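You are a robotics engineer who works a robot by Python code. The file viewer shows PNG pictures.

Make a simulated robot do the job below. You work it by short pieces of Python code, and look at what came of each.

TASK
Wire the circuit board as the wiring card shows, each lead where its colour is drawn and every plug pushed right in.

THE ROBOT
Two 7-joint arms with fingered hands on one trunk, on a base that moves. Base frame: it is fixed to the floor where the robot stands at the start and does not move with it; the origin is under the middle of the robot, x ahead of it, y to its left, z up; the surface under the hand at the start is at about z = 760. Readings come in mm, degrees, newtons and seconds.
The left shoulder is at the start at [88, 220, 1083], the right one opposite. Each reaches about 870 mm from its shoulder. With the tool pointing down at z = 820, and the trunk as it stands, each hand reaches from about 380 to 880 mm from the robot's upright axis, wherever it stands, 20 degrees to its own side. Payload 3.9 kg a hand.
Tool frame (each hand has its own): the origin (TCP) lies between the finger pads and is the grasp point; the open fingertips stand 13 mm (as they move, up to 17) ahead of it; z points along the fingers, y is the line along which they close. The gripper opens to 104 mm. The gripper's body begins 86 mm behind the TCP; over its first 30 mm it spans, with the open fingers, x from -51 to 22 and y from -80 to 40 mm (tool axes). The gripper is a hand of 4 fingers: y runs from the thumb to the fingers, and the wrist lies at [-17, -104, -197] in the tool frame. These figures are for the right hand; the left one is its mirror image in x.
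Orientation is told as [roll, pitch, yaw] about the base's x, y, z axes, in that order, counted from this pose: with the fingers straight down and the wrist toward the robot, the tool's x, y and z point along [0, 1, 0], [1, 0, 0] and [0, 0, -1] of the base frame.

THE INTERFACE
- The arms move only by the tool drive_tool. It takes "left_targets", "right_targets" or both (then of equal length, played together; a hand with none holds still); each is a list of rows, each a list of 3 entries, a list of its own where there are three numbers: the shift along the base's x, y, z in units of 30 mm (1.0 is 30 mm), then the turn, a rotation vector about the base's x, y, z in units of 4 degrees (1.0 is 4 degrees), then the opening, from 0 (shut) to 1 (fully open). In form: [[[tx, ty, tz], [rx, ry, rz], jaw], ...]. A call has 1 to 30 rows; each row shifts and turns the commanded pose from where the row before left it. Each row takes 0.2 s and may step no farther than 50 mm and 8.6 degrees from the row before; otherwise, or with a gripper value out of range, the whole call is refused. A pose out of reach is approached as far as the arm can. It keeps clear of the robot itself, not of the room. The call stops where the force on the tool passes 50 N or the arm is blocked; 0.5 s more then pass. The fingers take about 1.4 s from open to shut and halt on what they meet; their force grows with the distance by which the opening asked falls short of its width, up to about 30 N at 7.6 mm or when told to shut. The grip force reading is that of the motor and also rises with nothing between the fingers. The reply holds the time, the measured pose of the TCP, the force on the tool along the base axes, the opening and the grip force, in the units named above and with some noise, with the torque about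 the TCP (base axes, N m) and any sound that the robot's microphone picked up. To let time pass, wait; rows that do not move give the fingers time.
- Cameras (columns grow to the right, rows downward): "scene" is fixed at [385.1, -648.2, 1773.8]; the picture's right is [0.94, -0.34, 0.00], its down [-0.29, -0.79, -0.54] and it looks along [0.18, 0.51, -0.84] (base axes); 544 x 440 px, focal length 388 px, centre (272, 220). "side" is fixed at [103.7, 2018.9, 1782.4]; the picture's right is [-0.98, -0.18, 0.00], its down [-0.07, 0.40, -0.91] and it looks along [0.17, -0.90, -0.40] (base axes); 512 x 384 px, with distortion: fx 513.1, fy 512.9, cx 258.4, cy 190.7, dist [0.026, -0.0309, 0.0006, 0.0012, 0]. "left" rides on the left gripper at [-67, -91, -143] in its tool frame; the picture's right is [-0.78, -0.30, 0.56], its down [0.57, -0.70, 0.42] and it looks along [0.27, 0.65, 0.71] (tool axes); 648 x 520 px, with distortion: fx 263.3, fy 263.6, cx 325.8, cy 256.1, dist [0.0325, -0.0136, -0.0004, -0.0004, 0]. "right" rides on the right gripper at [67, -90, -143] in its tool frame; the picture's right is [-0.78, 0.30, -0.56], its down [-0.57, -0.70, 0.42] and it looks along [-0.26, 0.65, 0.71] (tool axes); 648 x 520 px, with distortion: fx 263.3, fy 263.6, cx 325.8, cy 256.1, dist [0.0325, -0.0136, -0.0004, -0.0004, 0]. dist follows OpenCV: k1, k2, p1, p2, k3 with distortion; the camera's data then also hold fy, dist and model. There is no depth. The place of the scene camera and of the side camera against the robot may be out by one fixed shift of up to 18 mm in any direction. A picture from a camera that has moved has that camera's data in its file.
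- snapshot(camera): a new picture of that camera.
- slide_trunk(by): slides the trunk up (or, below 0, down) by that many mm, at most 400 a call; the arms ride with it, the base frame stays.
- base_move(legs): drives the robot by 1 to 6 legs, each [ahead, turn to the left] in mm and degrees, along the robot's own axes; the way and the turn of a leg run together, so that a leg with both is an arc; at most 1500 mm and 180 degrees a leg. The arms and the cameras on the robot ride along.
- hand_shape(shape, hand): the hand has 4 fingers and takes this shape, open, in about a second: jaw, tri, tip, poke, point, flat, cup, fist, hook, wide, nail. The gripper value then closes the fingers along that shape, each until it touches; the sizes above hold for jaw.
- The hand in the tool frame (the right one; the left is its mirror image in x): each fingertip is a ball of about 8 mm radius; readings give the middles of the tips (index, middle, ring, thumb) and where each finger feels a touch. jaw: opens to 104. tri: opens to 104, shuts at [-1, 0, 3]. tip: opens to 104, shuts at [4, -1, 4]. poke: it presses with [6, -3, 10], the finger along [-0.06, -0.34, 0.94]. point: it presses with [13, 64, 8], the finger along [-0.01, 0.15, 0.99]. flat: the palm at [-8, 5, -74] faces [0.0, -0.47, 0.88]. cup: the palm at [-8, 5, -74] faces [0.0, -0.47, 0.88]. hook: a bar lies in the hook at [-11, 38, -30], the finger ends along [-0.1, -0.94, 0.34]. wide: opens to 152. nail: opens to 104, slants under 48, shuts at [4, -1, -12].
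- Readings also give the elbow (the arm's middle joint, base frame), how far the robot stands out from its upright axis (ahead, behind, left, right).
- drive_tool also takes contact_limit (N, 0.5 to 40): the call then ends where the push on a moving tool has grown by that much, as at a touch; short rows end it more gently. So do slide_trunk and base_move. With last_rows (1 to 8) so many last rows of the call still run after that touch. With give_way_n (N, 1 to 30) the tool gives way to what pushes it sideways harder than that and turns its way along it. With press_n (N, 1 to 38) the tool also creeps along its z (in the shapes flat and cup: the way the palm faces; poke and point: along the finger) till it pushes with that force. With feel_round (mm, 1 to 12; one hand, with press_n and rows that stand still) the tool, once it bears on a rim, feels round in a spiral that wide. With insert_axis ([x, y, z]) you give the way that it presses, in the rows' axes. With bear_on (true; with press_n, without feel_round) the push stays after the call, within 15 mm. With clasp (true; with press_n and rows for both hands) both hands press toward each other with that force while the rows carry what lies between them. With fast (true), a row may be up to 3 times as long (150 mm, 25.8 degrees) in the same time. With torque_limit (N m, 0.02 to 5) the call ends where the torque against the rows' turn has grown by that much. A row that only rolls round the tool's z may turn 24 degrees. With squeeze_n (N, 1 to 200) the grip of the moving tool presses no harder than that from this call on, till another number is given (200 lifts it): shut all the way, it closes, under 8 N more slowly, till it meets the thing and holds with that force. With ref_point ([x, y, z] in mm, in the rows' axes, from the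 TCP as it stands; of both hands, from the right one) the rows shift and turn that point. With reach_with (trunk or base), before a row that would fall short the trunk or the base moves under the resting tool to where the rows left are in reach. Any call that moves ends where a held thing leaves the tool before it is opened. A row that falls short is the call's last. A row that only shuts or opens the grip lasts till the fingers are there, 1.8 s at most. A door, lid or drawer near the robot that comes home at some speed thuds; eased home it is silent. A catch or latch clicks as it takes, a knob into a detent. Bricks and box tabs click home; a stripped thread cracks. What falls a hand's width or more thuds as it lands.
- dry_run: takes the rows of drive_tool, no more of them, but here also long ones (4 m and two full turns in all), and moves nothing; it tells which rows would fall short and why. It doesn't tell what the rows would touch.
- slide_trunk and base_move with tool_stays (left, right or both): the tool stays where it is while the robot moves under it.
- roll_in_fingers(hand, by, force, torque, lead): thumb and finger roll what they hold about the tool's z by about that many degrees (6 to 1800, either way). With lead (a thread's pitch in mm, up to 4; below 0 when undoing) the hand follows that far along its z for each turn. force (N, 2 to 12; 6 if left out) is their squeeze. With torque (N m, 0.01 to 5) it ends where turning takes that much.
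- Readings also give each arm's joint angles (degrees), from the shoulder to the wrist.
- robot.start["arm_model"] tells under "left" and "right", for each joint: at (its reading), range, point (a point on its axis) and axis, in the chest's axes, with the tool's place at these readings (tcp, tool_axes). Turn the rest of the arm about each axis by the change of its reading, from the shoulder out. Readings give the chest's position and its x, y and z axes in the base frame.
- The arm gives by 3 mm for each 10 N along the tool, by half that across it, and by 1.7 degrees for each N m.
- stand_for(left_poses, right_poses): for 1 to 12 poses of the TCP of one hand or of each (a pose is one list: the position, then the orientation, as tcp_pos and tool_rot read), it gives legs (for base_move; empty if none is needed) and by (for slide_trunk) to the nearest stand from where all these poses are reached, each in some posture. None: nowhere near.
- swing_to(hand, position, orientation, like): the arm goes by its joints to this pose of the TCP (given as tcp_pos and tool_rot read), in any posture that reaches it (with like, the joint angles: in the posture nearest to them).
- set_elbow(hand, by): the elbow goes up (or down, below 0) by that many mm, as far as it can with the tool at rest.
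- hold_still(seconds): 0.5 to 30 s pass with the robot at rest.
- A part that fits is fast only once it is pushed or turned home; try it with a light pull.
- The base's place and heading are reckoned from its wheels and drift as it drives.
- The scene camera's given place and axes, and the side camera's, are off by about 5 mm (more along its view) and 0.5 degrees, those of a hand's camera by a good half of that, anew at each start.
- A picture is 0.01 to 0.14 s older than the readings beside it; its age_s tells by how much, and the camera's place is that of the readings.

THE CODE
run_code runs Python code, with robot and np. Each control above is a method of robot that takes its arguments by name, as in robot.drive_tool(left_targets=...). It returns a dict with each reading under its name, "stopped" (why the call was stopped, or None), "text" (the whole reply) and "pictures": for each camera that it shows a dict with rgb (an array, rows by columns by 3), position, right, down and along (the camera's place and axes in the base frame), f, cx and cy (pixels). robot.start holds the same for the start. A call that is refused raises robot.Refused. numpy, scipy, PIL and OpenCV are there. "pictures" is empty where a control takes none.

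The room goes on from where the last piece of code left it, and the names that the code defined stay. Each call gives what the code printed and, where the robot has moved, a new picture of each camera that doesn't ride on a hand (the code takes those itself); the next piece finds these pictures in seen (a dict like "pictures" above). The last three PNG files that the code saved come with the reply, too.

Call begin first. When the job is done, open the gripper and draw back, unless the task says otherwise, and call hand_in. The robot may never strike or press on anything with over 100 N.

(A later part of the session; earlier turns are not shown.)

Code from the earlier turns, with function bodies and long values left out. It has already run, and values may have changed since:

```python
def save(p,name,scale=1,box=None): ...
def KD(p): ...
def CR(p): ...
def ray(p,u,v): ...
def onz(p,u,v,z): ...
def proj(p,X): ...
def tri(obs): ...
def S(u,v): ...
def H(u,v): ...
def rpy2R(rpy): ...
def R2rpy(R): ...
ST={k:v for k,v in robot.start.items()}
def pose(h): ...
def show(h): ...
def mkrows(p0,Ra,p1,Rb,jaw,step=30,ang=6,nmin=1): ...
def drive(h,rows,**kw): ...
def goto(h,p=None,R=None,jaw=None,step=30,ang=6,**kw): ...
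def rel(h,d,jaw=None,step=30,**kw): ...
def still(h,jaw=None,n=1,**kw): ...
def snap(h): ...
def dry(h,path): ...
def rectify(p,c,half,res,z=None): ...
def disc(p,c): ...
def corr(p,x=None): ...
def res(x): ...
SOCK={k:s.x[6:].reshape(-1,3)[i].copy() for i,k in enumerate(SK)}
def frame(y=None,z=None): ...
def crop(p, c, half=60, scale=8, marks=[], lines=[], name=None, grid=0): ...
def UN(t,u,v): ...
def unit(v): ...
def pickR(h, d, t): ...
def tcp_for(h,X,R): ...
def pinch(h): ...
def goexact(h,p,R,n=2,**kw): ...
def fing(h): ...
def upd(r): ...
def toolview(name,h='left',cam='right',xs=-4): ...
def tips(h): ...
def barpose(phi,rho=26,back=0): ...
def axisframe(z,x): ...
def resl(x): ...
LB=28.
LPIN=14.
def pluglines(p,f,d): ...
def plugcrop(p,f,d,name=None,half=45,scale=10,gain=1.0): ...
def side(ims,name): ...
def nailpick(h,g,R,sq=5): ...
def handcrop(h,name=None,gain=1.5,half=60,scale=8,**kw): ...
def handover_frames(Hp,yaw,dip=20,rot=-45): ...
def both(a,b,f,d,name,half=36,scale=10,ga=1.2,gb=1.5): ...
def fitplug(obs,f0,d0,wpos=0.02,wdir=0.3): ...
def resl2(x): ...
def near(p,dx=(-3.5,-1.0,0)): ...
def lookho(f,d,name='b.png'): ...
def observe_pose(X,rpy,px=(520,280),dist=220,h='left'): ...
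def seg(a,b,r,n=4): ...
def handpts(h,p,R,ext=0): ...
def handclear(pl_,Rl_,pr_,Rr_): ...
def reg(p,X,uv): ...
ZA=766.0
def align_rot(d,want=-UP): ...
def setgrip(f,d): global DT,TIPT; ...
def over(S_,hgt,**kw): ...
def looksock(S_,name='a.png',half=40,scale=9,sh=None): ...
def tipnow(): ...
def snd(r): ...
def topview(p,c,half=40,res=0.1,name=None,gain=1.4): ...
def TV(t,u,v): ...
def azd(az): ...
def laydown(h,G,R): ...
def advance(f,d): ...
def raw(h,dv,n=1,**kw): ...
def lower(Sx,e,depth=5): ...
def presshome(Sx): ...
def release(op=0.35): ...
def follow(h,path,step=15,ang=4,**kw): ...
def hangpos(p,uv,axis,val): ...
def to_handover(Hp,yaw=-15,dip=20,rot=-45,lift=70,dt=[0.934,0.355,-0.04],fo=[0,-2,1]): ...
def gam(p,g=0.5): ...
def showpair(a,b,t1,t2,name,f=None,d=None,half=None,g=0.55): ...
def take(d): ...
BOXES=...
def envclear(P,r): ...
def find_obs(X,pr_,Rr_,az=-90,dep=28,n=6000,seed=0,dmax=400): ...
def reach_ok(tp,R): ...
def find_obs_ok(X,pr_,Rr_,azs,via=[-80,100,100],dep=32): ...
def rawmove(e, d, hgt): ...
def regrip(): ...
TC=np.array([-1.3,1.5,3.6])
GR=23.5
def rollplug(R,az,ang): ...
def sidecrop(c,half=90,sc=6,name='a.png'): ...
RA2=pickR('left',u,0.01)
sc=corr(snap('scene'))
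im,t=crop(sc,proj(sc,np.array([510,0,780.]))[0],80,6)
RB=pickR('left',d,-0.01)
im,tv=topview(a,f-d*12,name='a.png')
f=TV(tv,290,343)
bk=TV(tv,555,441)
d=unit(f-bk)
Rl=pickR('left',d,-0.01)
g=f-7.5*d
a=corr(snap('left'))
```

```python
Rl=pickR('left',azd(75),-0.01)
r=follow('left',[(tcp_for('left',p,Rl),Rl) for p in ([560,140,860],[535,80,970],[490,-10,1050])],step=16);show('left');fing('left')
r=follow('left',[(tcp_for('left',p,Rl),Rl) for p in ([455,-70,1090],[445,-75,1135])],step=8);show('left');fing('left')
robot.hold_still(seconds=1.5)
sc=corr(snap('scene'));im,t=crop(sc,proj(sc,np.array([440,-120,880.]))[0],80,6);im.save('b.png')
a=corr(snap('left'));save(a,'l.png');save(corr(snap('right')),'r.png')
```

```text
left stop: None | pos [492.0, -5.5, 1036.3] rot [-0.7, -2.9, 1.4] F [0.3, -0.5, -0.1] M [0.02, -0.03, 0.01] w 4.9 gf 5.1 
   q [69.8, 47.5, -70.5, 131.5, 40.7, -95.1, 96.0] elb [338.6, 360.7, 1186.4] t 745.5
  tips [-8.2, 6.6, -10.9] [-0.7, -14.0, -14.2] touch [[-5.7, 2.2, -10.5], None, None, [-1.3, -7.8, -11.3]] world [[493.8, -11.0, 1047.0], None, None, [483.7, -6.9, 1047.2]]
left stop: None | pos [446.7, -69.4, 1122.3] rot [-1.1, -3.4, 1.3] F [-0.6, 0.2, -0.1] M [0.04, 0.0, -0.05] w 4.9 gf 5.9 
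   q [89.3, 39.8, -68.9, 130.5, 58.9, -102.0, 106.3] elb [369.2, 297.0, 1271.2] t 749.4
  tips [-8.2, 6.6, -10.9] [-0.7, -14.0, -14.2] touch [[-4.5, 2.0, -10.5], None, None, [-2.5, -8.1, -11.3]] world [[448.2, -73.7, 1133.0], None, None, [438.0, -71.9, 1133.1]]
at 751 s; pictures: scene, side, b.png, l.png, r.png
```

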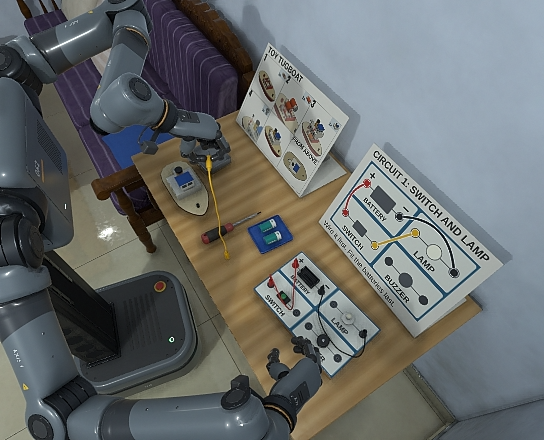

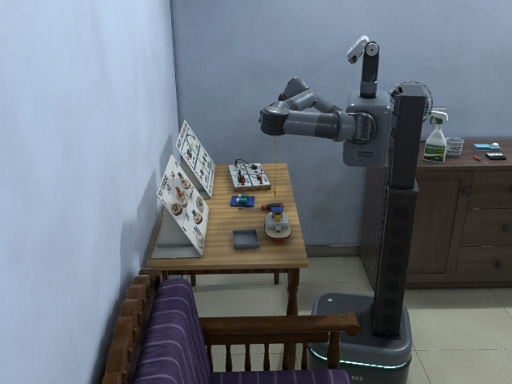

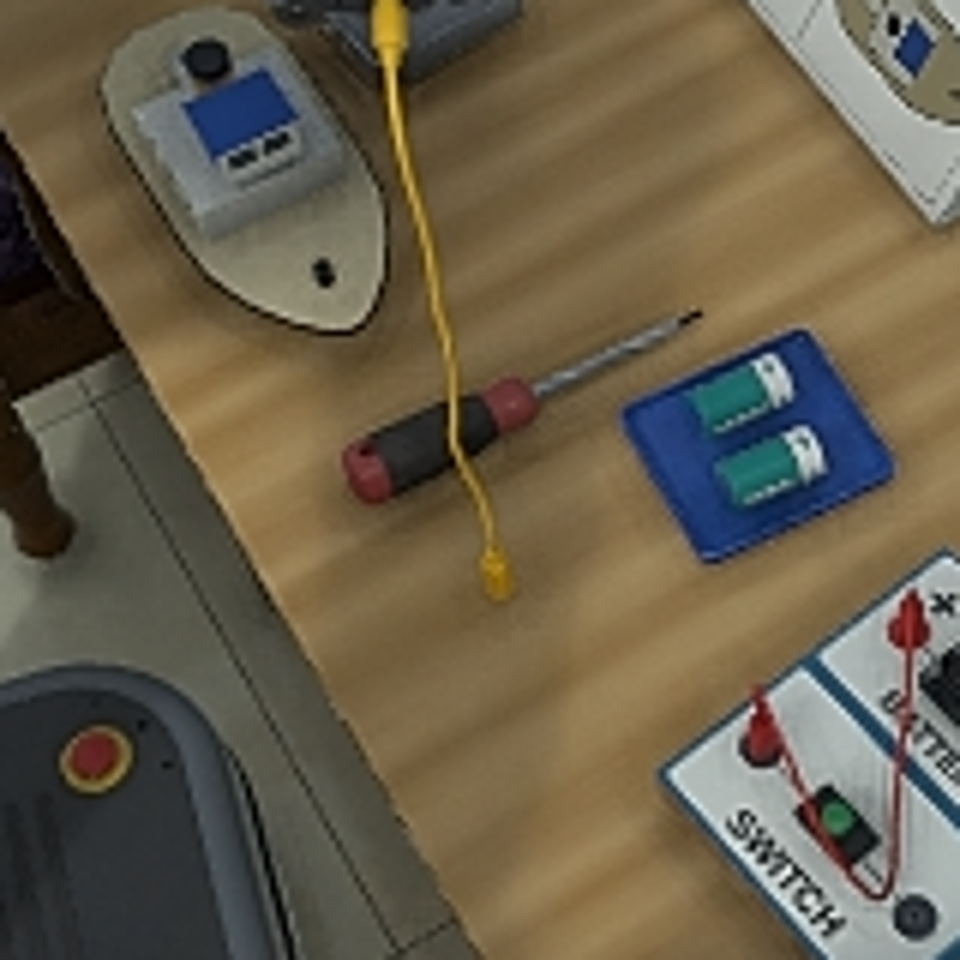

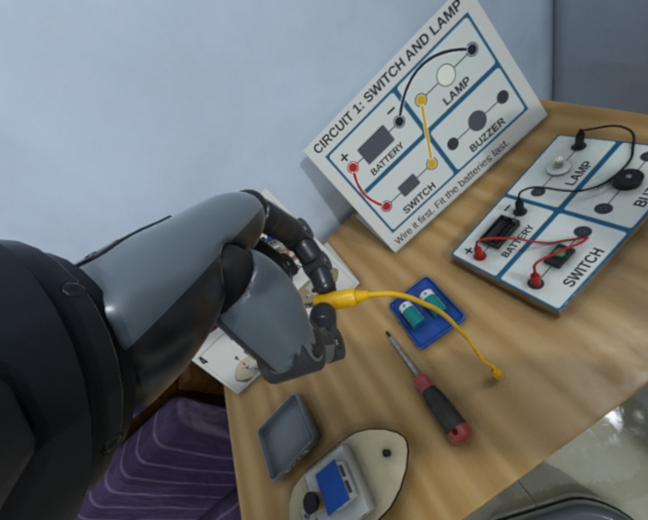

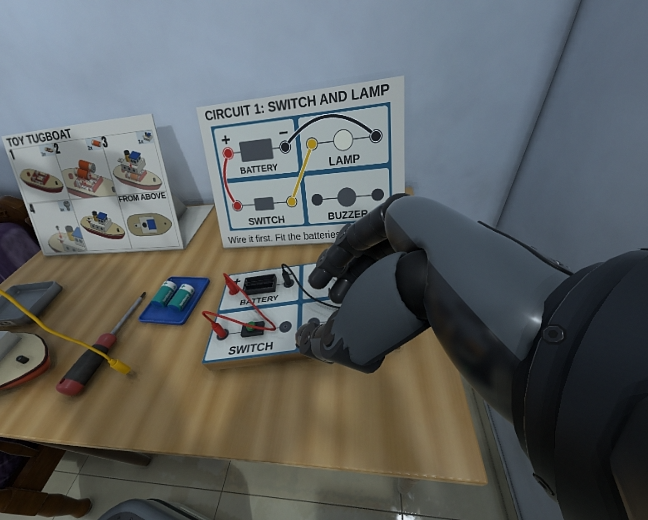

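```python
r=follow('left',[(tcp_for('left',p,Rl),Rl) for p in ([452,-70,1110],[458,-130,1092],[465,-195,1060])],step=8);show('left');fing('left')
sc=corr(snap('scene'));im,t=crop(sc,proj(sc,np.array([440,-150,840.]))[0],70,6);im.save('a.png')
f,d,a,b,t1,t2=to_handover(np.array([475,-225,960.]),lift=0)
showpair(a,b,t1,t2,'b.png',f,d,half=50,g=0.8)
```

```text
left stop: None | pos [467.3, -188.2, 1048.3] rot [-0.8, -2.8, 1.2] F [-0.8, -0.2, -1.3] M [0.01, 0.04, -0.02] w 4.4 gf 4.2 
   q [92.5, 16.4, -80.0, 105.8, 52.1, -95.1, 109.4] elb [380.0, 180.1, 1250.0] t 756.3
  tips [-8.2, 6.6, -10.9] [-0.7, -14.5, -14.6] touch [[-4.6, 1.2, -8.3], None, None, [-2.8, -7.7, -8.3]] world [[468.2, -192.7, 1056.7], None, None, [459.3, -191.1, 1056.3]]
left stop: None | pos [474.4, -225.7, 947.0] rot [-20.0, 2.7, 1.3] F [0.3, -0.6, 0.7] M [-0.03, -0.05, -0.01] w 4.5 gf 4.8 
   q [77.1, 16.3, -86.9, 101.6, 34.8, -73.4, 120.1] elb [372.0, 202.8, 1165.9] t 758.4
  tips [-8.2, 6.6, -10.9] [-0.7, -14.5, -14.6] touch [[-5.5, 2.6, -8.2], None, None, [-2.7, -8.1, -7.0]] world [[477.5, -228.0, 956.5], None, None, [466.7, -226.0, 954.9]]
right stop: None | pos [451.6, -279.6, 974.9] rot [65.6, -43.8, -2.1] F [-0.3, 0.6, 0.2] M [0.03, 0.02, -0.01] w 29.7 gf 0.0 
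   q [-15.8, 12.4, 30.2, 113.5, 114.8, -70.3, -34.9] elb [10.2, -295.8, 948.2] t 762.3
Traceback (most recent call last):
  File "code72", line 11, in to_handover
    return (f,dd)+lookho(f,dd)
                  ~~~~~~^^^^^^
  File "code38", line 11, in lookho
    i1,t1=crop(qa,proj(a,f-d*15)[0],50,7,marks=M,lines=pluglines(a,f,d));i2,t2=crop(qb,proj(b,f-d*15)[0],50,7,marks=M,lines=pluglines(b,f,d));side([i1,i2],name);print(t1,t2)
          ~~~~^^^^^^^^^^^^^^^^^^^^^^^^^^^^^^^^^^^^^^^^^^^^^^^^^^^^^^^^^^
  File "code11", line 13, in crop
    d.line([f(q) for q in proj(p,L)],fill=(0,255,255),width=1)
                          ~~~~^^^^^
  File "code2", line 18, in proj
    return cv2.projectPoints(Xc,np.zeros(3),np.zeros(3),K,D)[0][:,0]
           ~~~~~~~~~~~~~~~~~^^^^^^^^^^^^^^^^^^^^^^^^^^^^^^^^
cv2.error: OpenCV(4.12.0) /io/opencv/modules/calib3d/src/calibration_base.cpp:1490: error: (-215:Assertion failed) npoints >= 0 && (depth == CV_32F || depth == CV_64F) in function 'projectPoints'
at 762 s; pictures: scene, side, a.png
```

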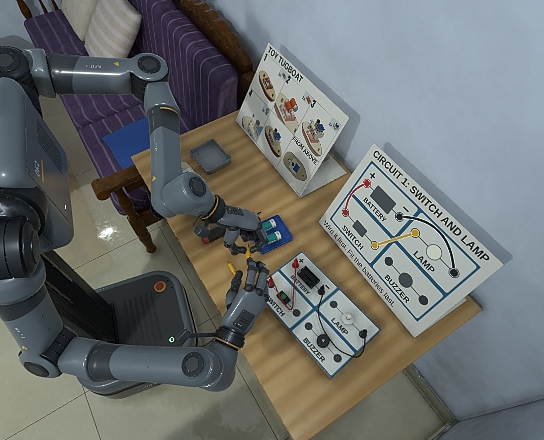

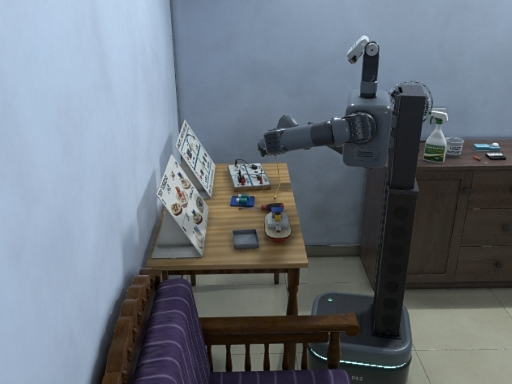

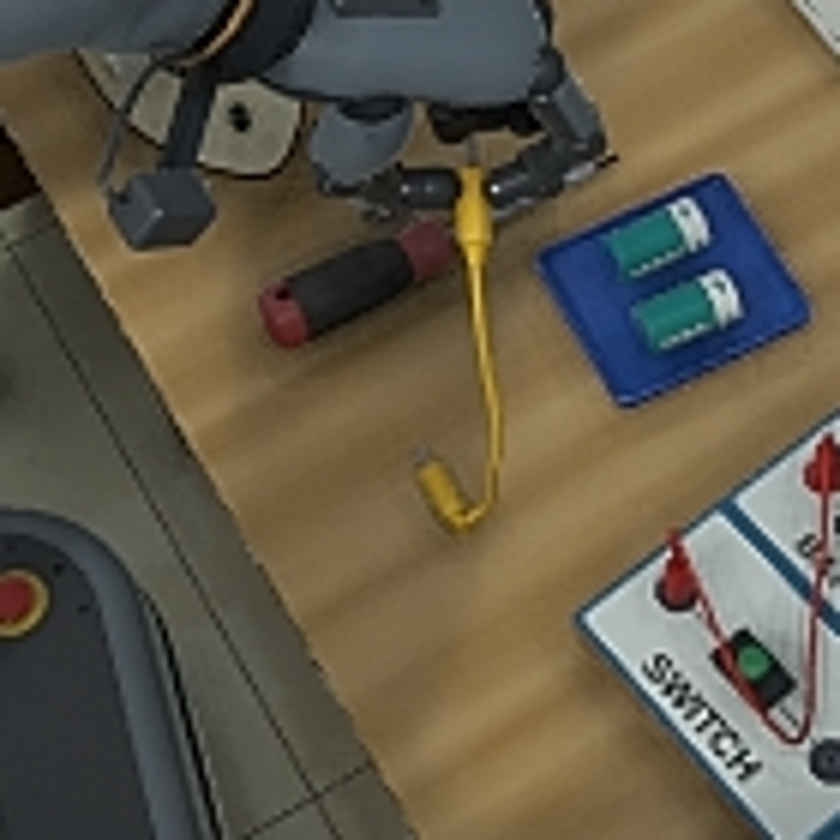

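```python
RB=6.0
dd,Rl,Rr=handover_frames(np.array([475,-225,960.]),-15,20,-45);d=unit(Rl@np.array([0.934,0.355,-0.04]));f=pinch('left')+7*d+Rl@[0,-2,1]
a=corr(snap('left'));b=corr(snap('right'))
t1=tuple(int(x)-32 for x in proj(a,f-d*12)[0])+(11,);t2=tuple(int(x)-32 for x in proj(b,f-d*12)[0])+(11,);print(t1,t2,LB,LPIN)
showpair(a,b,t1,t2,'b.png',f,d,half=32,g=0.8);fing('left')
```

```text
(300, 266, 11) (255, 288, 11) 28.0 14.0
  tips [-8.2, 6.6, -10.9] [-0.7, -14.5, -14.6] touch [[-4.6, 1.5, -8.0], None, None, [-3.0, -8.5, -7.7]] world [[476.7, -227.2, 955.8], None, None, [466.6, -226.1, 955.5]]
at 762 s; pictures: b.png
```

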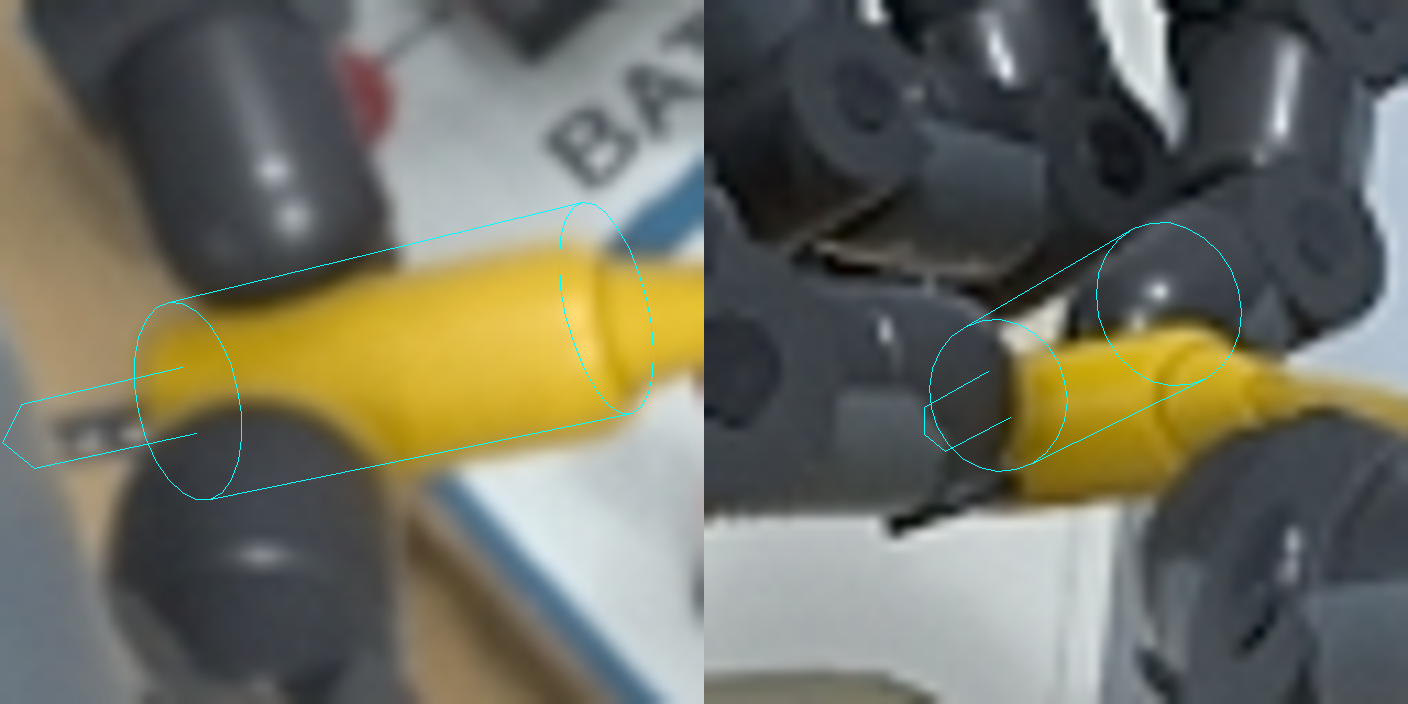

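```python
obs=[(a,'back',UN(t1,608,333)),(a,'front',UN(t1,188,412)),(a,'edge',UN(t1,520,246)),(a,'edge',UN(t1,420,268)),(a,'edge',UN(t1,560,443)),(a,'edge',UN(t1,420,472)),(a,'axis',UN(t1,90,432)),
(b,'back',UN(t2,480,407)),(b,'edge',UN(t2,420,336)),(b,'edge',UN(t2,330,355)),(b,'edge',UN(t2,420,495)),(b,'edge',UN(t2,330,503))]
f1,d1=fitplug(obs,f,d,wdir=1);print(f1,d1,f,d)
showpair(a,b,t1,t2,'fit.png',f1,d1,half=32,g=0.8)
tp,R=pose('right');R=axisframe(d1,R[:,0]);print(R2rpy(R));print(dry('right',[(f1-d1*(GR+22)-R@TC,R),(f1-d1*GR-R@TC,R)])['text'].split('\n')[0])
lp,lR=pose('left');print(handclear(lp,lR,f1-d1*GR-R@TC,R))
```

```text
res [-0.  -0.3  0.  -0.5  0.2 -0.3  0.2 -0.  -0.5 -0.1  0.2 -0.1  0.4  0.9 -0.4 -0.2 -0.2 -0.6]
[ 475.62 -219.07  953.59] [ 0.3   0.94 -0.17] [ 474.06 -220.46  957.35] [ 0.32  0.9  -0.3 ]
[ 76.29 -45.52  -7.99]
every row is in reach
-2.3014320729353415
at 762 s; pictures: scene, side, fit.png
```

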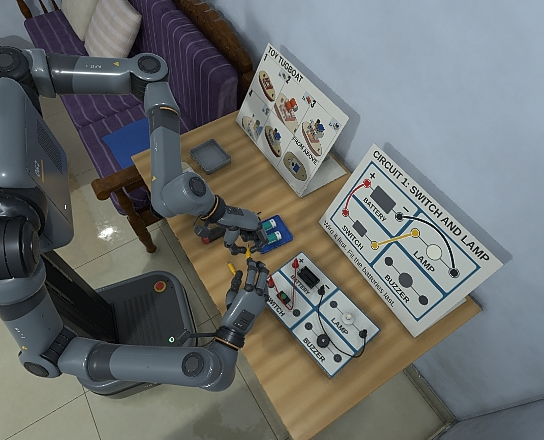

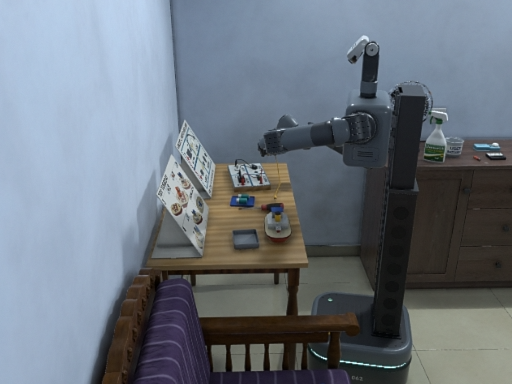

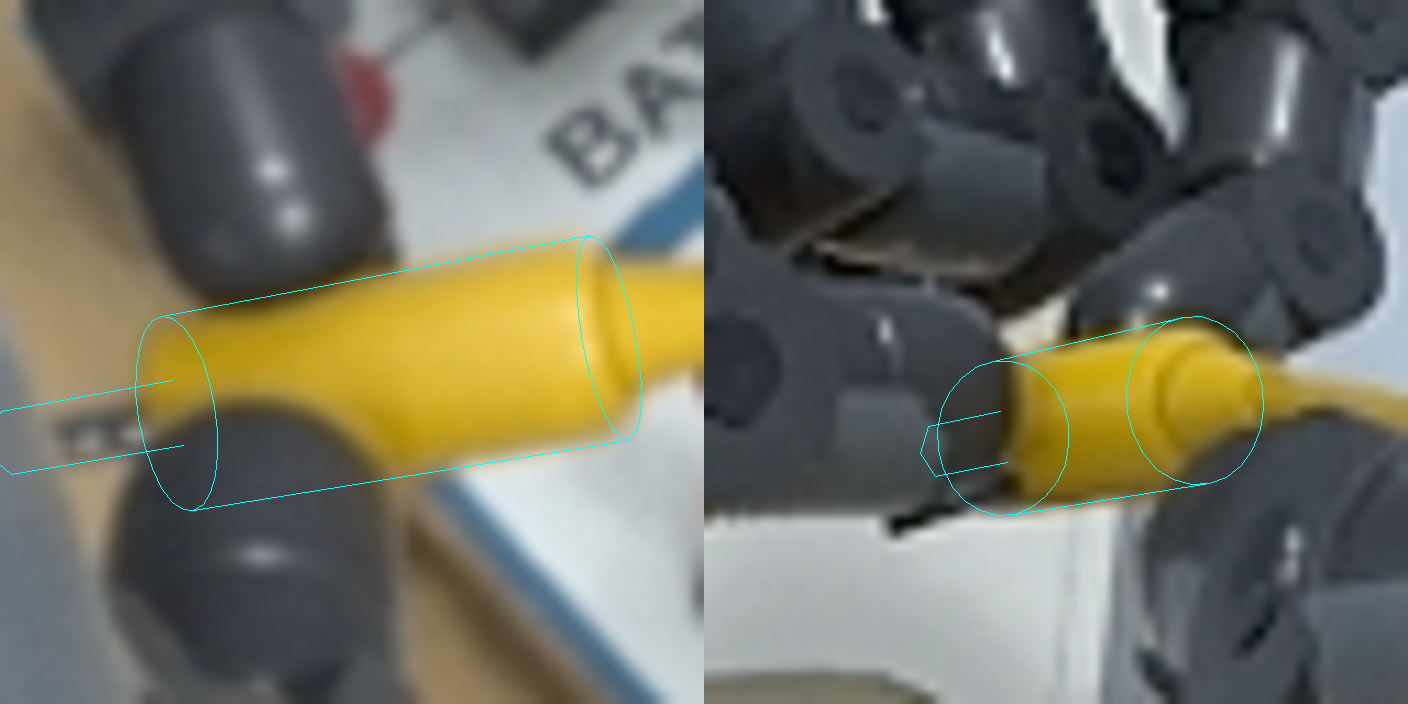

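```python
f,d=f1,d1
print(np.round(envclear(*handpts('right',f-d*GR-R@TC,R))))
a,b,t1,t2=advance(f,d)
showpair(a,b,t1,t2,'b.png',f,d,half=50,g=0.8)
```

```text
[ 93. 311. 398.  78. 189. 304. 216.  66. 122. 366. 460.]
right stop: None | pos [465.3, -245.6, 954.2] rot [76.5, -45.9, -8.5] F [-0.5, 0.6, 0.2] M [0.0, 0.0, -0.01] w 28.1 gf 0.0 
   q [-14.7, 12.9, 23.3, 106.0, 123.8, -67.2, -43.8] elb [17.6, -298.0, 942.8] t 766.3
  tips [9.4, 21.9, 4.0] [-0.1, -23.1, 3.5] touch None world []
  tips [-7.5, 7.5, -11.6] [1.0, -14.0, -13.7] touch [[-5.4, 2.2, -8.5], None, None, [-2.2, -7.9, -7.8]] world [[477.6, -227.6, 956.6], None, None, [467.4, -225.1, 955.3]]
front in tool [ 1.68  3.94 28.15]
[array([-2.  , 14.64, 20.7 ]), array([15.04, -1.09, 21.62])]
(287, 249, 7) (264, 256, 7)
at 766 s; pictures: scene, side, b.png
```

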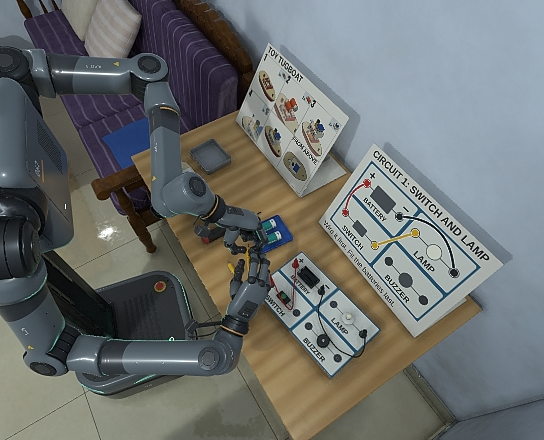

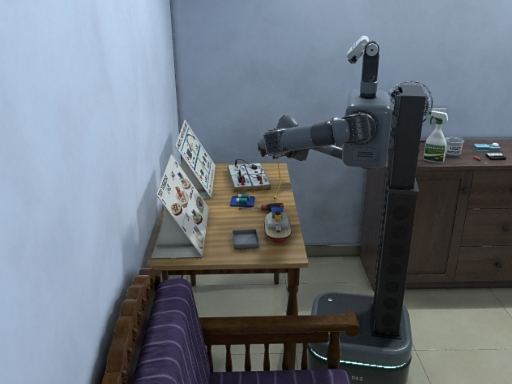

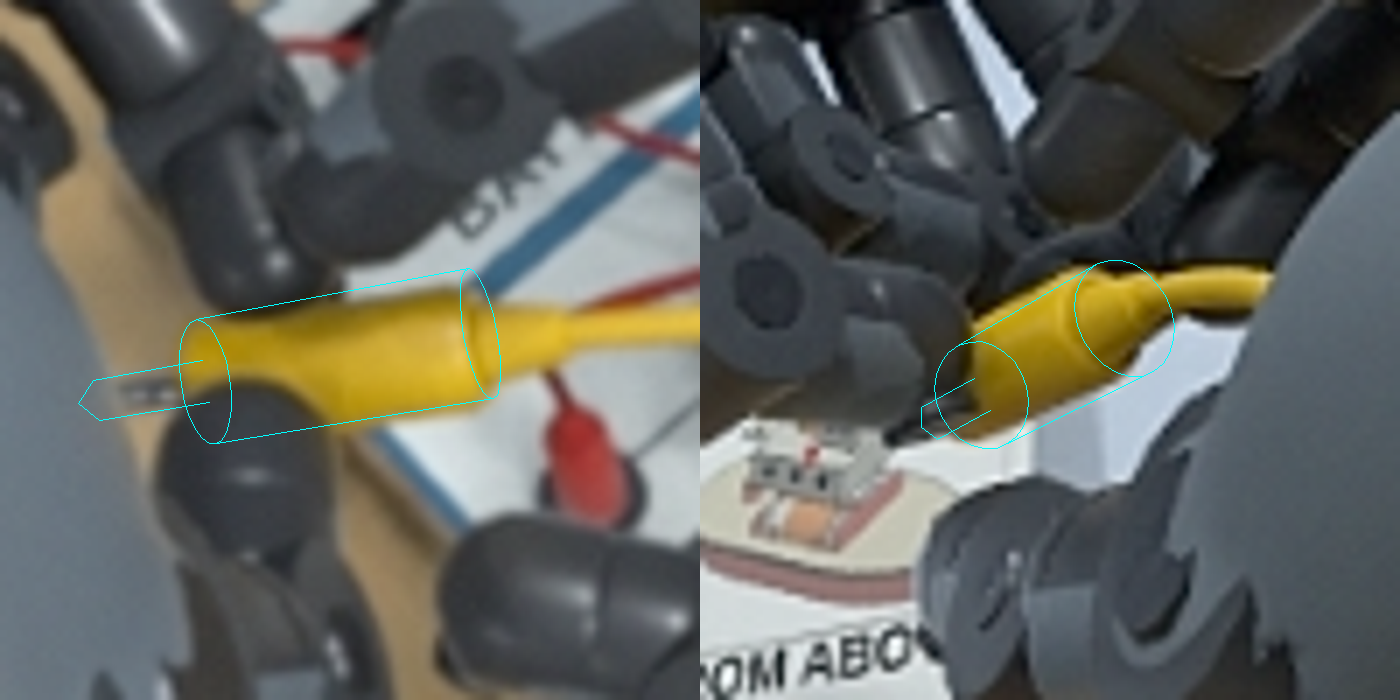

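```python
tp,R=pose('right');raw('right',R@[3.2,0,0.4],3,contact_limit=3);still('right');fing('right')
b=corr(snap('right'));crop(gam(b,0.8),(320,305),35,10)[0].save('a.png')
ok=take(d);print(ok)
b=corr(snap('right'));a=corr(snap('left'))
tp,R=pose('right');dd=R@np.array([0,0,1.]);ff=tp+R@np.array([-2,-1,27.])
i1,t1=crop(gam(a,0.8),proj(a,ff-dd*10)[0],50,7,lines=pluglines(a,ff,dd));i2,t2=crop(gam(b,0.8),proj(b,ff-dd*10)[0],50,7,lines=pluglines(b,ff,dd));side([i1,i2],'b.png');print(t1,t2)
save(a,'l.png')
```

```text
tips [9.4, 21.9, 4.0] [-0.1, -23.1, 3.5] touch None world []
0 [[7.4, 7.4, 4.1], [-11.1, 10.1, 4.0], [-29.4, -7.1, -63.1], [-0.8, -10.5, 3.3]] [[1.4, 5.3, 5.1], [-7.4, 6.6, 4.5], None, [-2.5, -4.0, 2.0]] dy -2.7 [1.3, -0.3, 1.9]
  tips [-7.5, 7.5, -11.6] [0.0, -13.4, -13.1] touch [[-6.0, 1.8, -8.3], None, None, [-3.0, -9.2, -7.1]] world [[477.6, -228.5, 957.0], None, None, [466.5, -226.3, 955.3]]
[[7.1, 6.4, 3.6], [-11.1, 10.1, 4.0], [-29.0, -5.0, -64.2], [-0.8, -10.5, 3.3]] [[2.1, 3.4, 5.6], [-6.4, 5.8, 4.3], None, [-3.1, -4.0, 2.5]]
right stop: None | pos [462.8, -242.7, 957.1] rot [76.6, -45.8, -8.5] F [0.2, -0.2, -0.4] M [-0.04, -0.02, 0.0] w 0.0 gf 8.9 
   q [-15.2, 12.8, 23.2, 106.7, 123.8, -67.1, -43.6] elb [13.3, -298.9, 941.9] t 775.2
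[[7.3, 4.9, 3.6], [-11.1, 10.1, 4.0], [-29.0, -5.0, -64.2], [-0.8, -10.5, 3.3]] [[2.3, 4.1, 4.6], [-6.9, 6.2, 3.7], None, [-2.7, -3.9, 2.9]]
True
(383, 254, 7) (260, 263, 7)
at 775 s; pictures: scene, side, a.png, b.png, l.png
```

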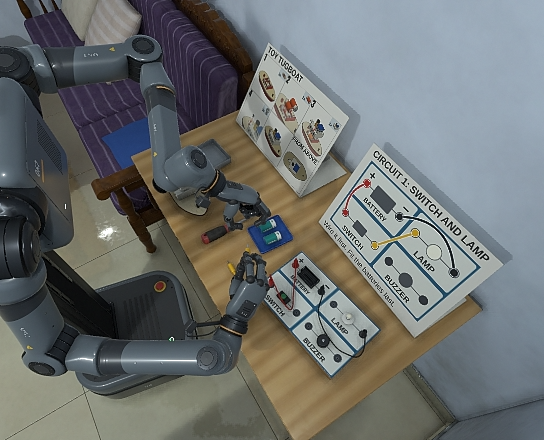

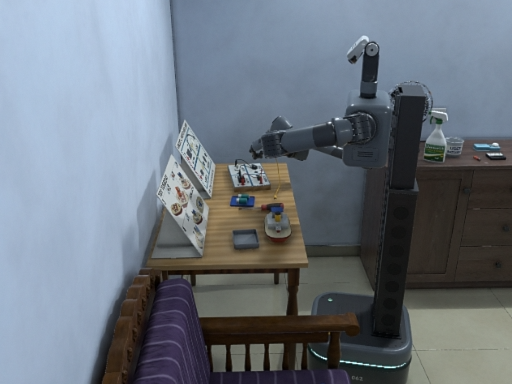

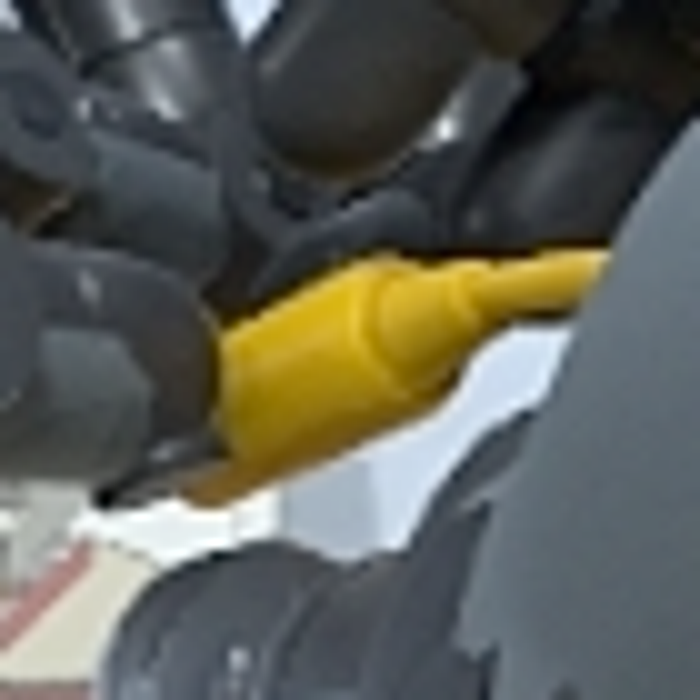

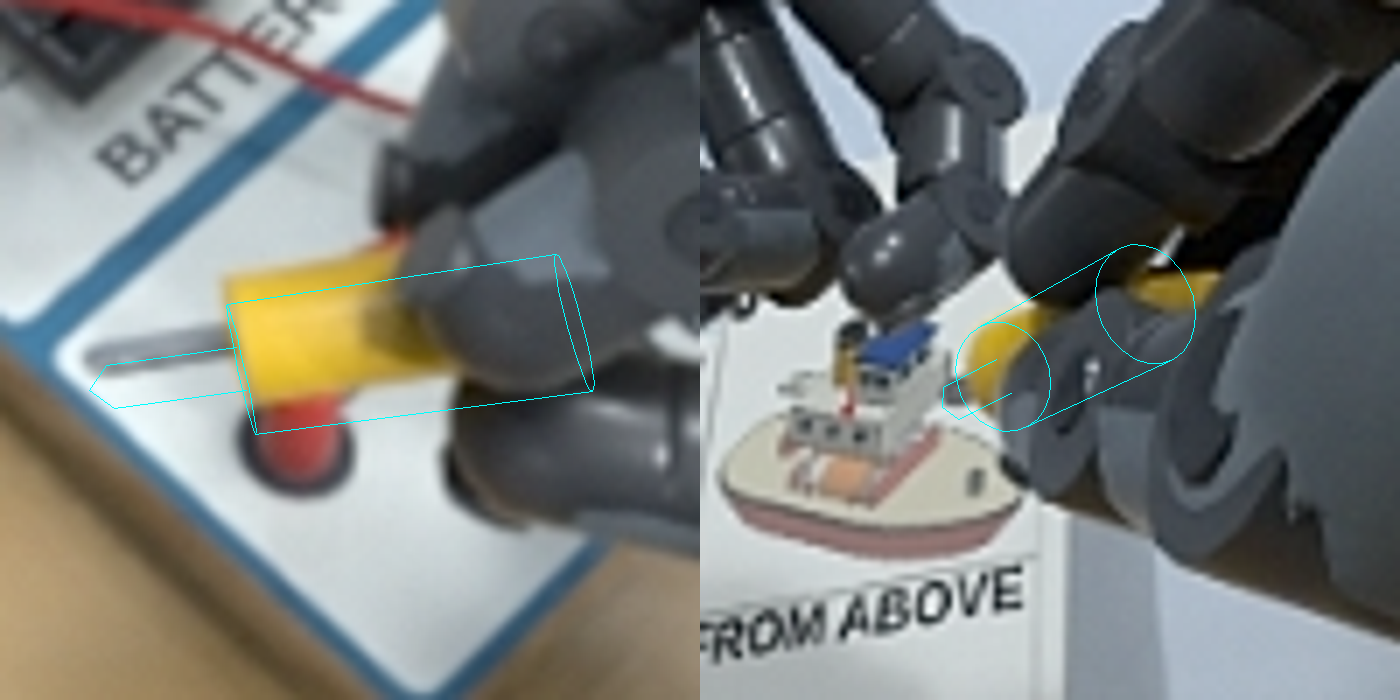

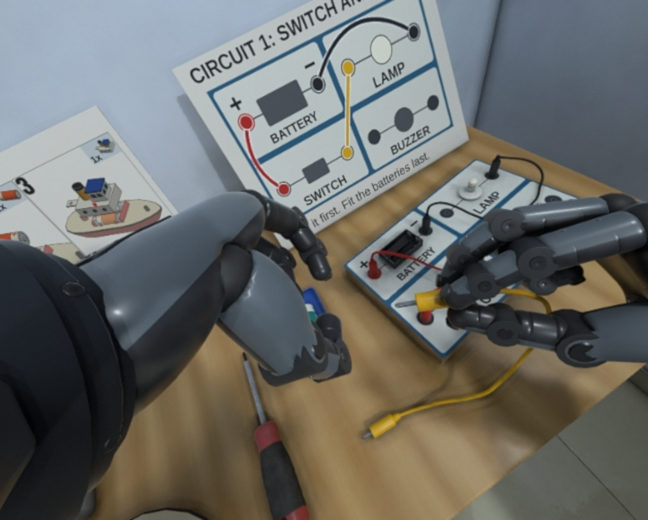

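```python
Sx=SOCK['swR'];Ri=rpy2R([0,0,35]);TIPT=np.array([-2.5,1,41.]);DT=np.array([0,0,1.])
OP=find_obs_ok(Sx+[0,0,12],Sx-Ri@TIPT,Ri,(-85,-75,-95),dep=32)
goto('left',[520,-70,1010],rpy2R([-20,-10,-15]),step=25);show('left')
pth=[([490,-290,975],rpy2R([40,-25,15])),(Sx+[-5,0,90]-Ri@TIPT,Ri)]
print(dry('right',pth+[(Sx-Ri@TIPT-[0,0,15],Ri)])['text'].split('\n')[0])
follow('right',pth,step=12,ang=5);show('right');print(ST['right_touch'])
b=corr(snap('right'));save(b,'r.png');a=corr(snap('left'));save(a,'l.png')
```

```text
(328, array([-50.22, -37.87, -17.59]), array([ 665.94, -211.86,  913.68]), 308, (560, 441), 26, 120, array([ 0.07, -0.84, -0.54]))
left stop: None | pos [519.3, -70.3, 1008.6] rot [-20.2, -9.9, -15.1] F [0.6, -0.4, -0.7] M [-0.01, -0.02, 0.0] w 24.5 gf 0.1 
   q [73.8, 54.0, -86.4, 125.2, 25.4, -51.3, 102.5] elb [329.2, 381.2, 1214.1] t 776.7
every row is in reach
right stop: None | pos [544.4, -354.7, 922.3] rot [-0.2, 0.2, 35.1] F [-0.2, 0.6, -0.7] M [0.02, -0.03, -0.01] w 0.0 gf 9.2 
   q [5.5, 59.7, -4.1, 109.9, 70.9, -65.7, -15.0] elb [124.1, -471.6, 1073.1] t 780.9
[[2.2, 3.2, 4.0], [-8.1, 5.9, 4.0], None, [-2.4, -4.3, 3.1]]
at 781 s; pictures: scene, side, r.png, l.png
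```

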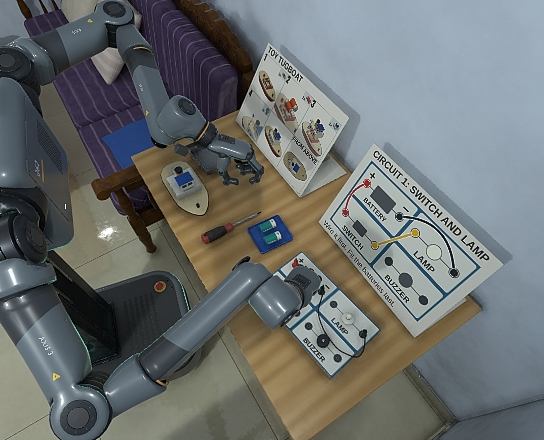

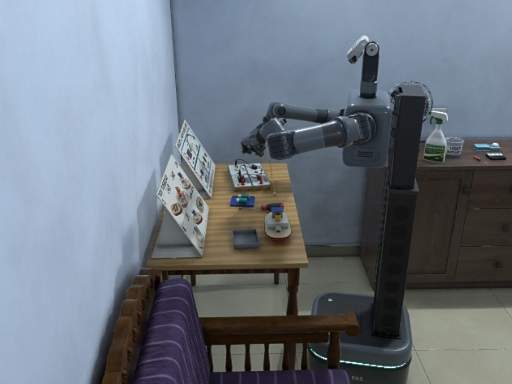

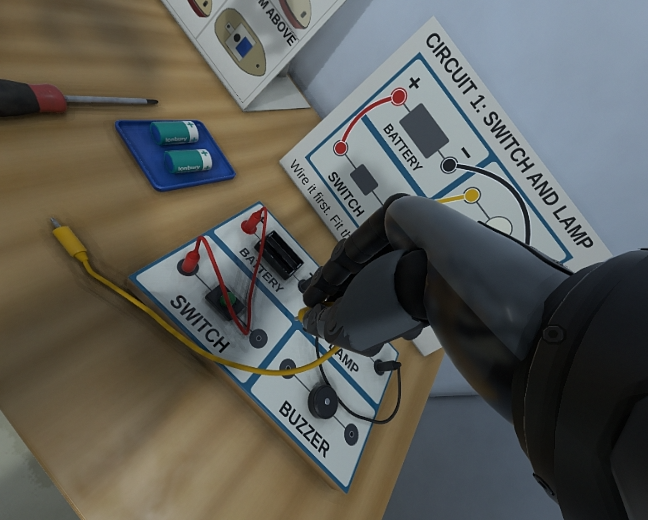

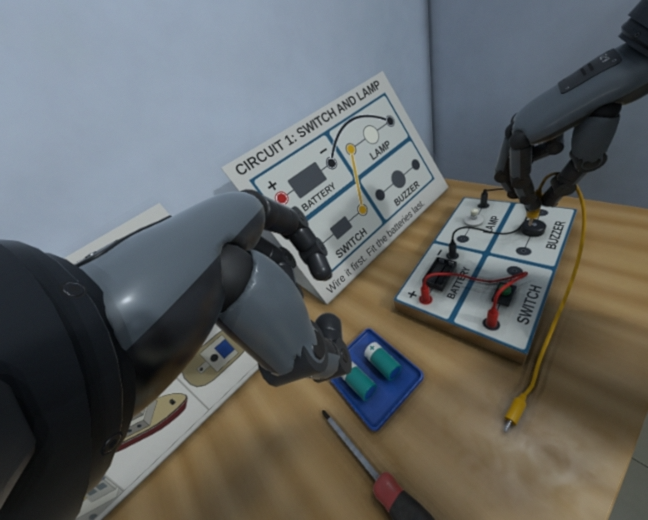

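```python
try:
    print('bend',tri([(b,247,333),(a,526,274)]))
except Exception as e: print(e)
for z in (795,805,815,825): print(z,np.round(onz(b,247,333,z)-Sx),np.round(onz(a,526,274,z)-Sx))
print(np.round(onz(b,258,339,791)-Sx),np.round(onz(a,514,270,791)-Sx))
goto('left',OP[0]+[-80,100,100],OP[1],step=25);show('left')
goexact('right',Sx+[0,0,14]-Ri@TIPT,Ri,step=8,contact_limit=3);show('right');print(ST['right_touch'])
goto('left',*OP,step=15,contact_limit=5);show('left')
a,b,t1,t2,f,d=looksock(Sx,half=35,scale=10);save(a,'l.png');save(b,'r.png')
```

```text
bend (array([ 532.76, -347.49,  808.54]), [2.0, 2.0])
795 [-11.   9.   4.] [-15.  -2.   4.]
805 [-15.   9.  14.] [-19.   6.  14.]
815 [-19.   9.  24.] [-23.  15.  24.]
825 [-23.   8.  34.] [-27.  24.  34.]
[-1. -2. -0.] [ 1. -2. -0.]
left stop: None | pos [585.7, -112.1, 1014.0] rot [-50.3, -37.6, -17.5] F [0.3, 0.0, -0.6] M [0.04, 0.02, -0.01] w 24.5 gf 0.0 
   q [33.3, 32.2, -53.4, 93.3, -20.6, 1.2, 103.7] elb [253.2, 337.4, 1017.5] t 782.8
right stop: None | pos [547.3, -354.0, 846.8] rot [0.3, -0.2, 35.1] F [-1.0, 0.6, -0.5] M [0.02, -0.02, -0.01] w 0.1 gf 9.4 
   q [4.7, 54.4, -10.2, 103.0, 66.8, -58.5, -20.2] elb [120.6, -453.3, 1050.5] t 786.7
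[[2.3, 2.7, 4.0], [-7.0, 6.1, 3.9], None, [-1.9, -4.3, 2.8]]
left stop: None | pos [664.2, -209.7, 913.3] rot [-50.5, -38.2, -17.4] F [0.1, 0.0, -0.2] M [0.01, 0.02, 0.03] w 24.5 gf 0.0 
   q [42.7, -2.4, -44.2, 41.1, -14.6, 20.7, 79.9] elb [276.9, 162.9, 1016.0] t 794.2
[(535, 411, 10), (262, 286, 10)] tip-sock [-1.48  0.93 14.83]
at 794 s; pictures: scene, side, a.png, l.png, r.png
```

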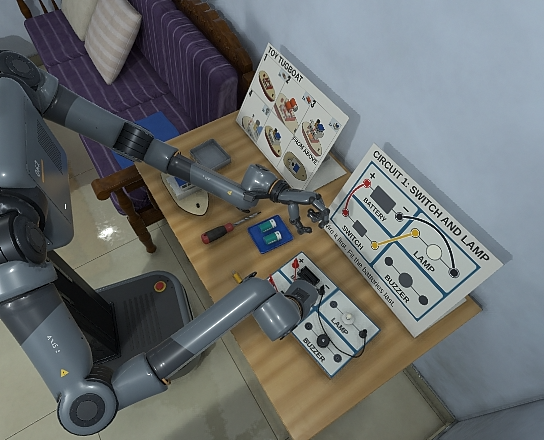

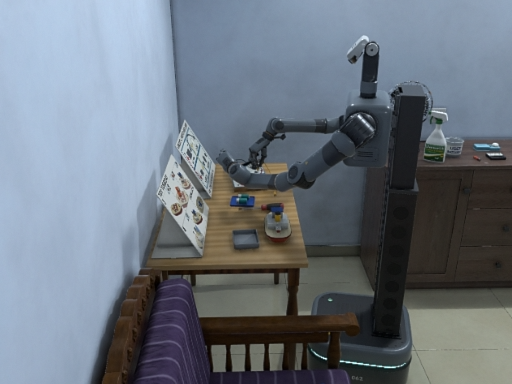

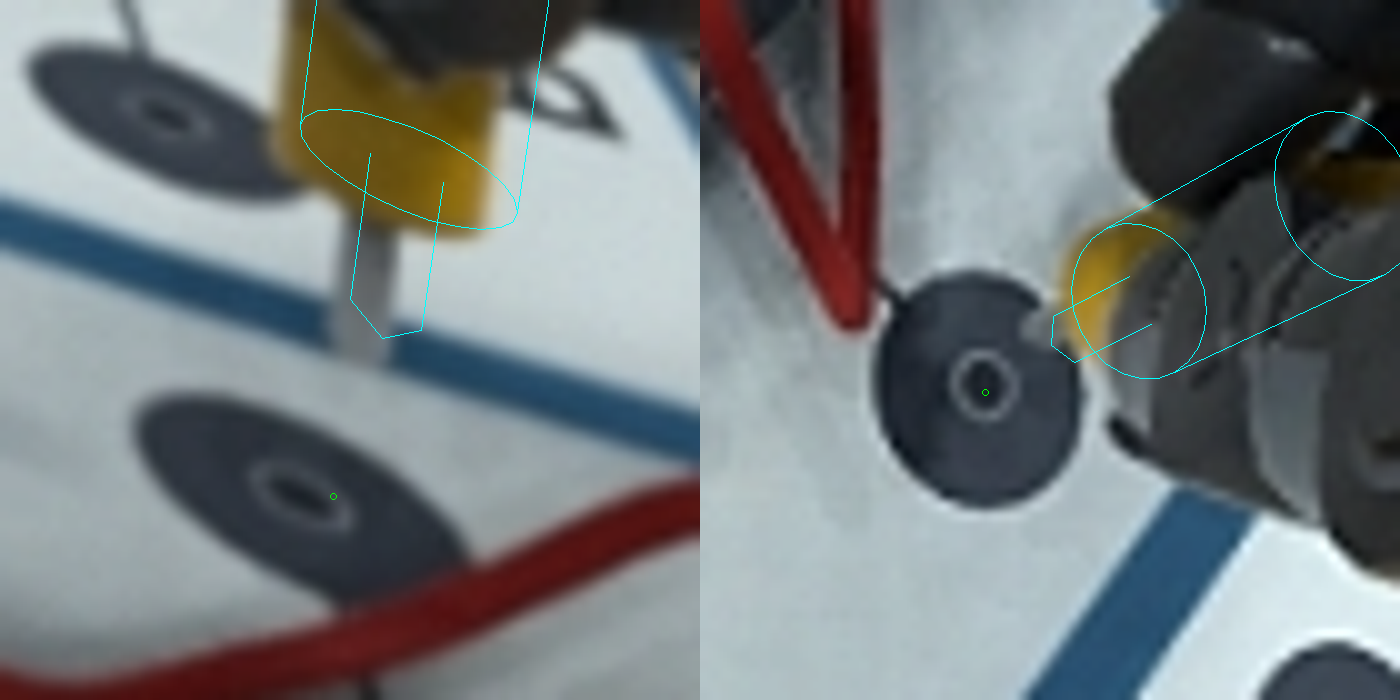

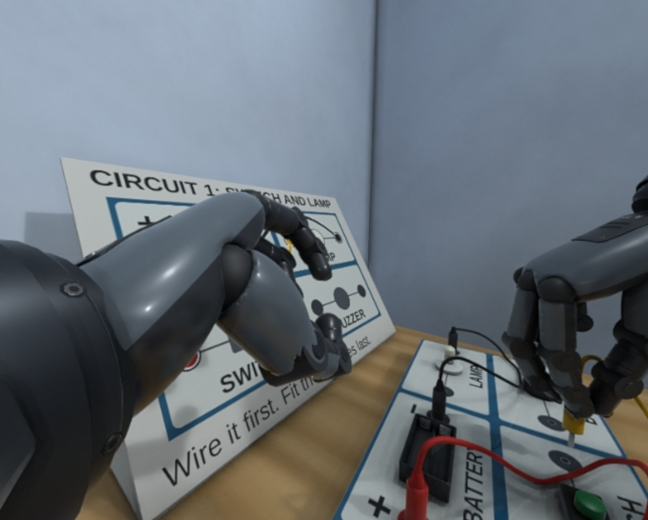

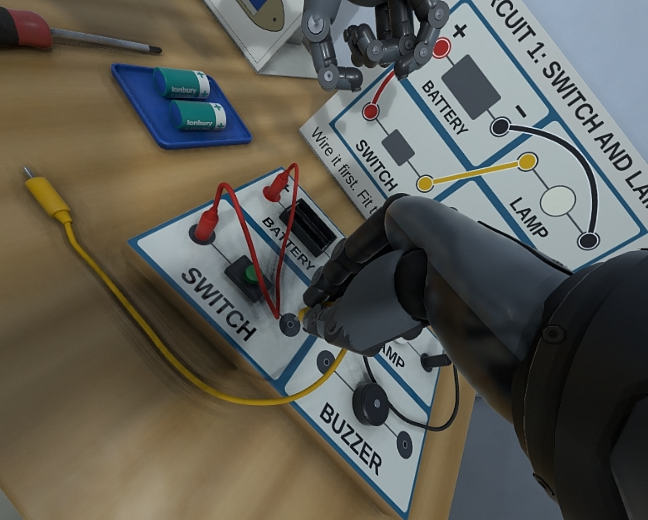

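```python
a2=reg(a,Sx,UN(t1,302,492));b2=reg(b,Sx,UN(t2,283,385));SH=(a2['position']-a['position'],b2['position']-b['position'])
obs=[(a2,'front',UN(t1,379,182)),(a2,'tip',UN(t1,356,364)),(a2,'edge',UN(t1,276,110)),(a2,'edge',UN(t1,287,20)),(a2,'edge',UN(t1,498,110)),(a2,'edge',UN(t1,487,210)),(a2,'axis',UN(t1,367,260)),
(b2,'tip',UN(t2,322,328)),(b2,'front',UN(t2,422,287)),(b2,'edge',UN(t2,420,210))]
f1,d1=fitplug(obs,f,d,wpos=0.05,wdir=2);e=f1+LPIN*d1-Sx;print(f1-f,d1,e)
showpair(a2,b2,t1,t2,'b.png',f1,d1,half=35,g=0.8)
f,d=f1,d1;setgrip(f,d);print(TIPT,DT)
if abs(d[2])>0.97:
    rawmove(e,d,3);show('right');print(ST['right_touch'])
    a,b,t1,t2,f,d=looksock(Sx,half=35,scale=10,sh=SH)
```

```text
shift [-1.71 -0.54  0.59]
shift [-0.1  -0.66 -0.05]
res [-0.2  0.  -0.  -0.  -0.1  0.2 -0.1 -0.2 -0.1 -0.1 -0.2 -0.   0.4 -0.   0.3  0.   0.2 -0.2]
[-0.38  0.57 -1.05] [-0.03  0.09 -1.  ] [-2.32  2.62 13.84]
[-0.65  1.28 42.  ] [0.08 0.02 1.  ]
right stop: None | pos [547.7, -352.3, 835.3] rot [-4.8, 0.9, 35.0] F [0.3, -0.2, 0.8] M [0.0, -0.04, 0.01] w 0.1 gf 9.2 
   q [3.8, 53.8, -12.9, 104.7, 58.9, -56.0, -17.7] elb [117.0, -450.8, 1047.3] t 795.5
[[1.4, 2.9, 4.5], [-6.9, 6.8, 3.7], None, [-1.8, -3.3, 2.9]]
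[(532, 411, 10), (266, 279, 10)] tip-sock [-0.63  0.9   2.43]
at 796 s; pictures: scene, side, b.png, a.png
```

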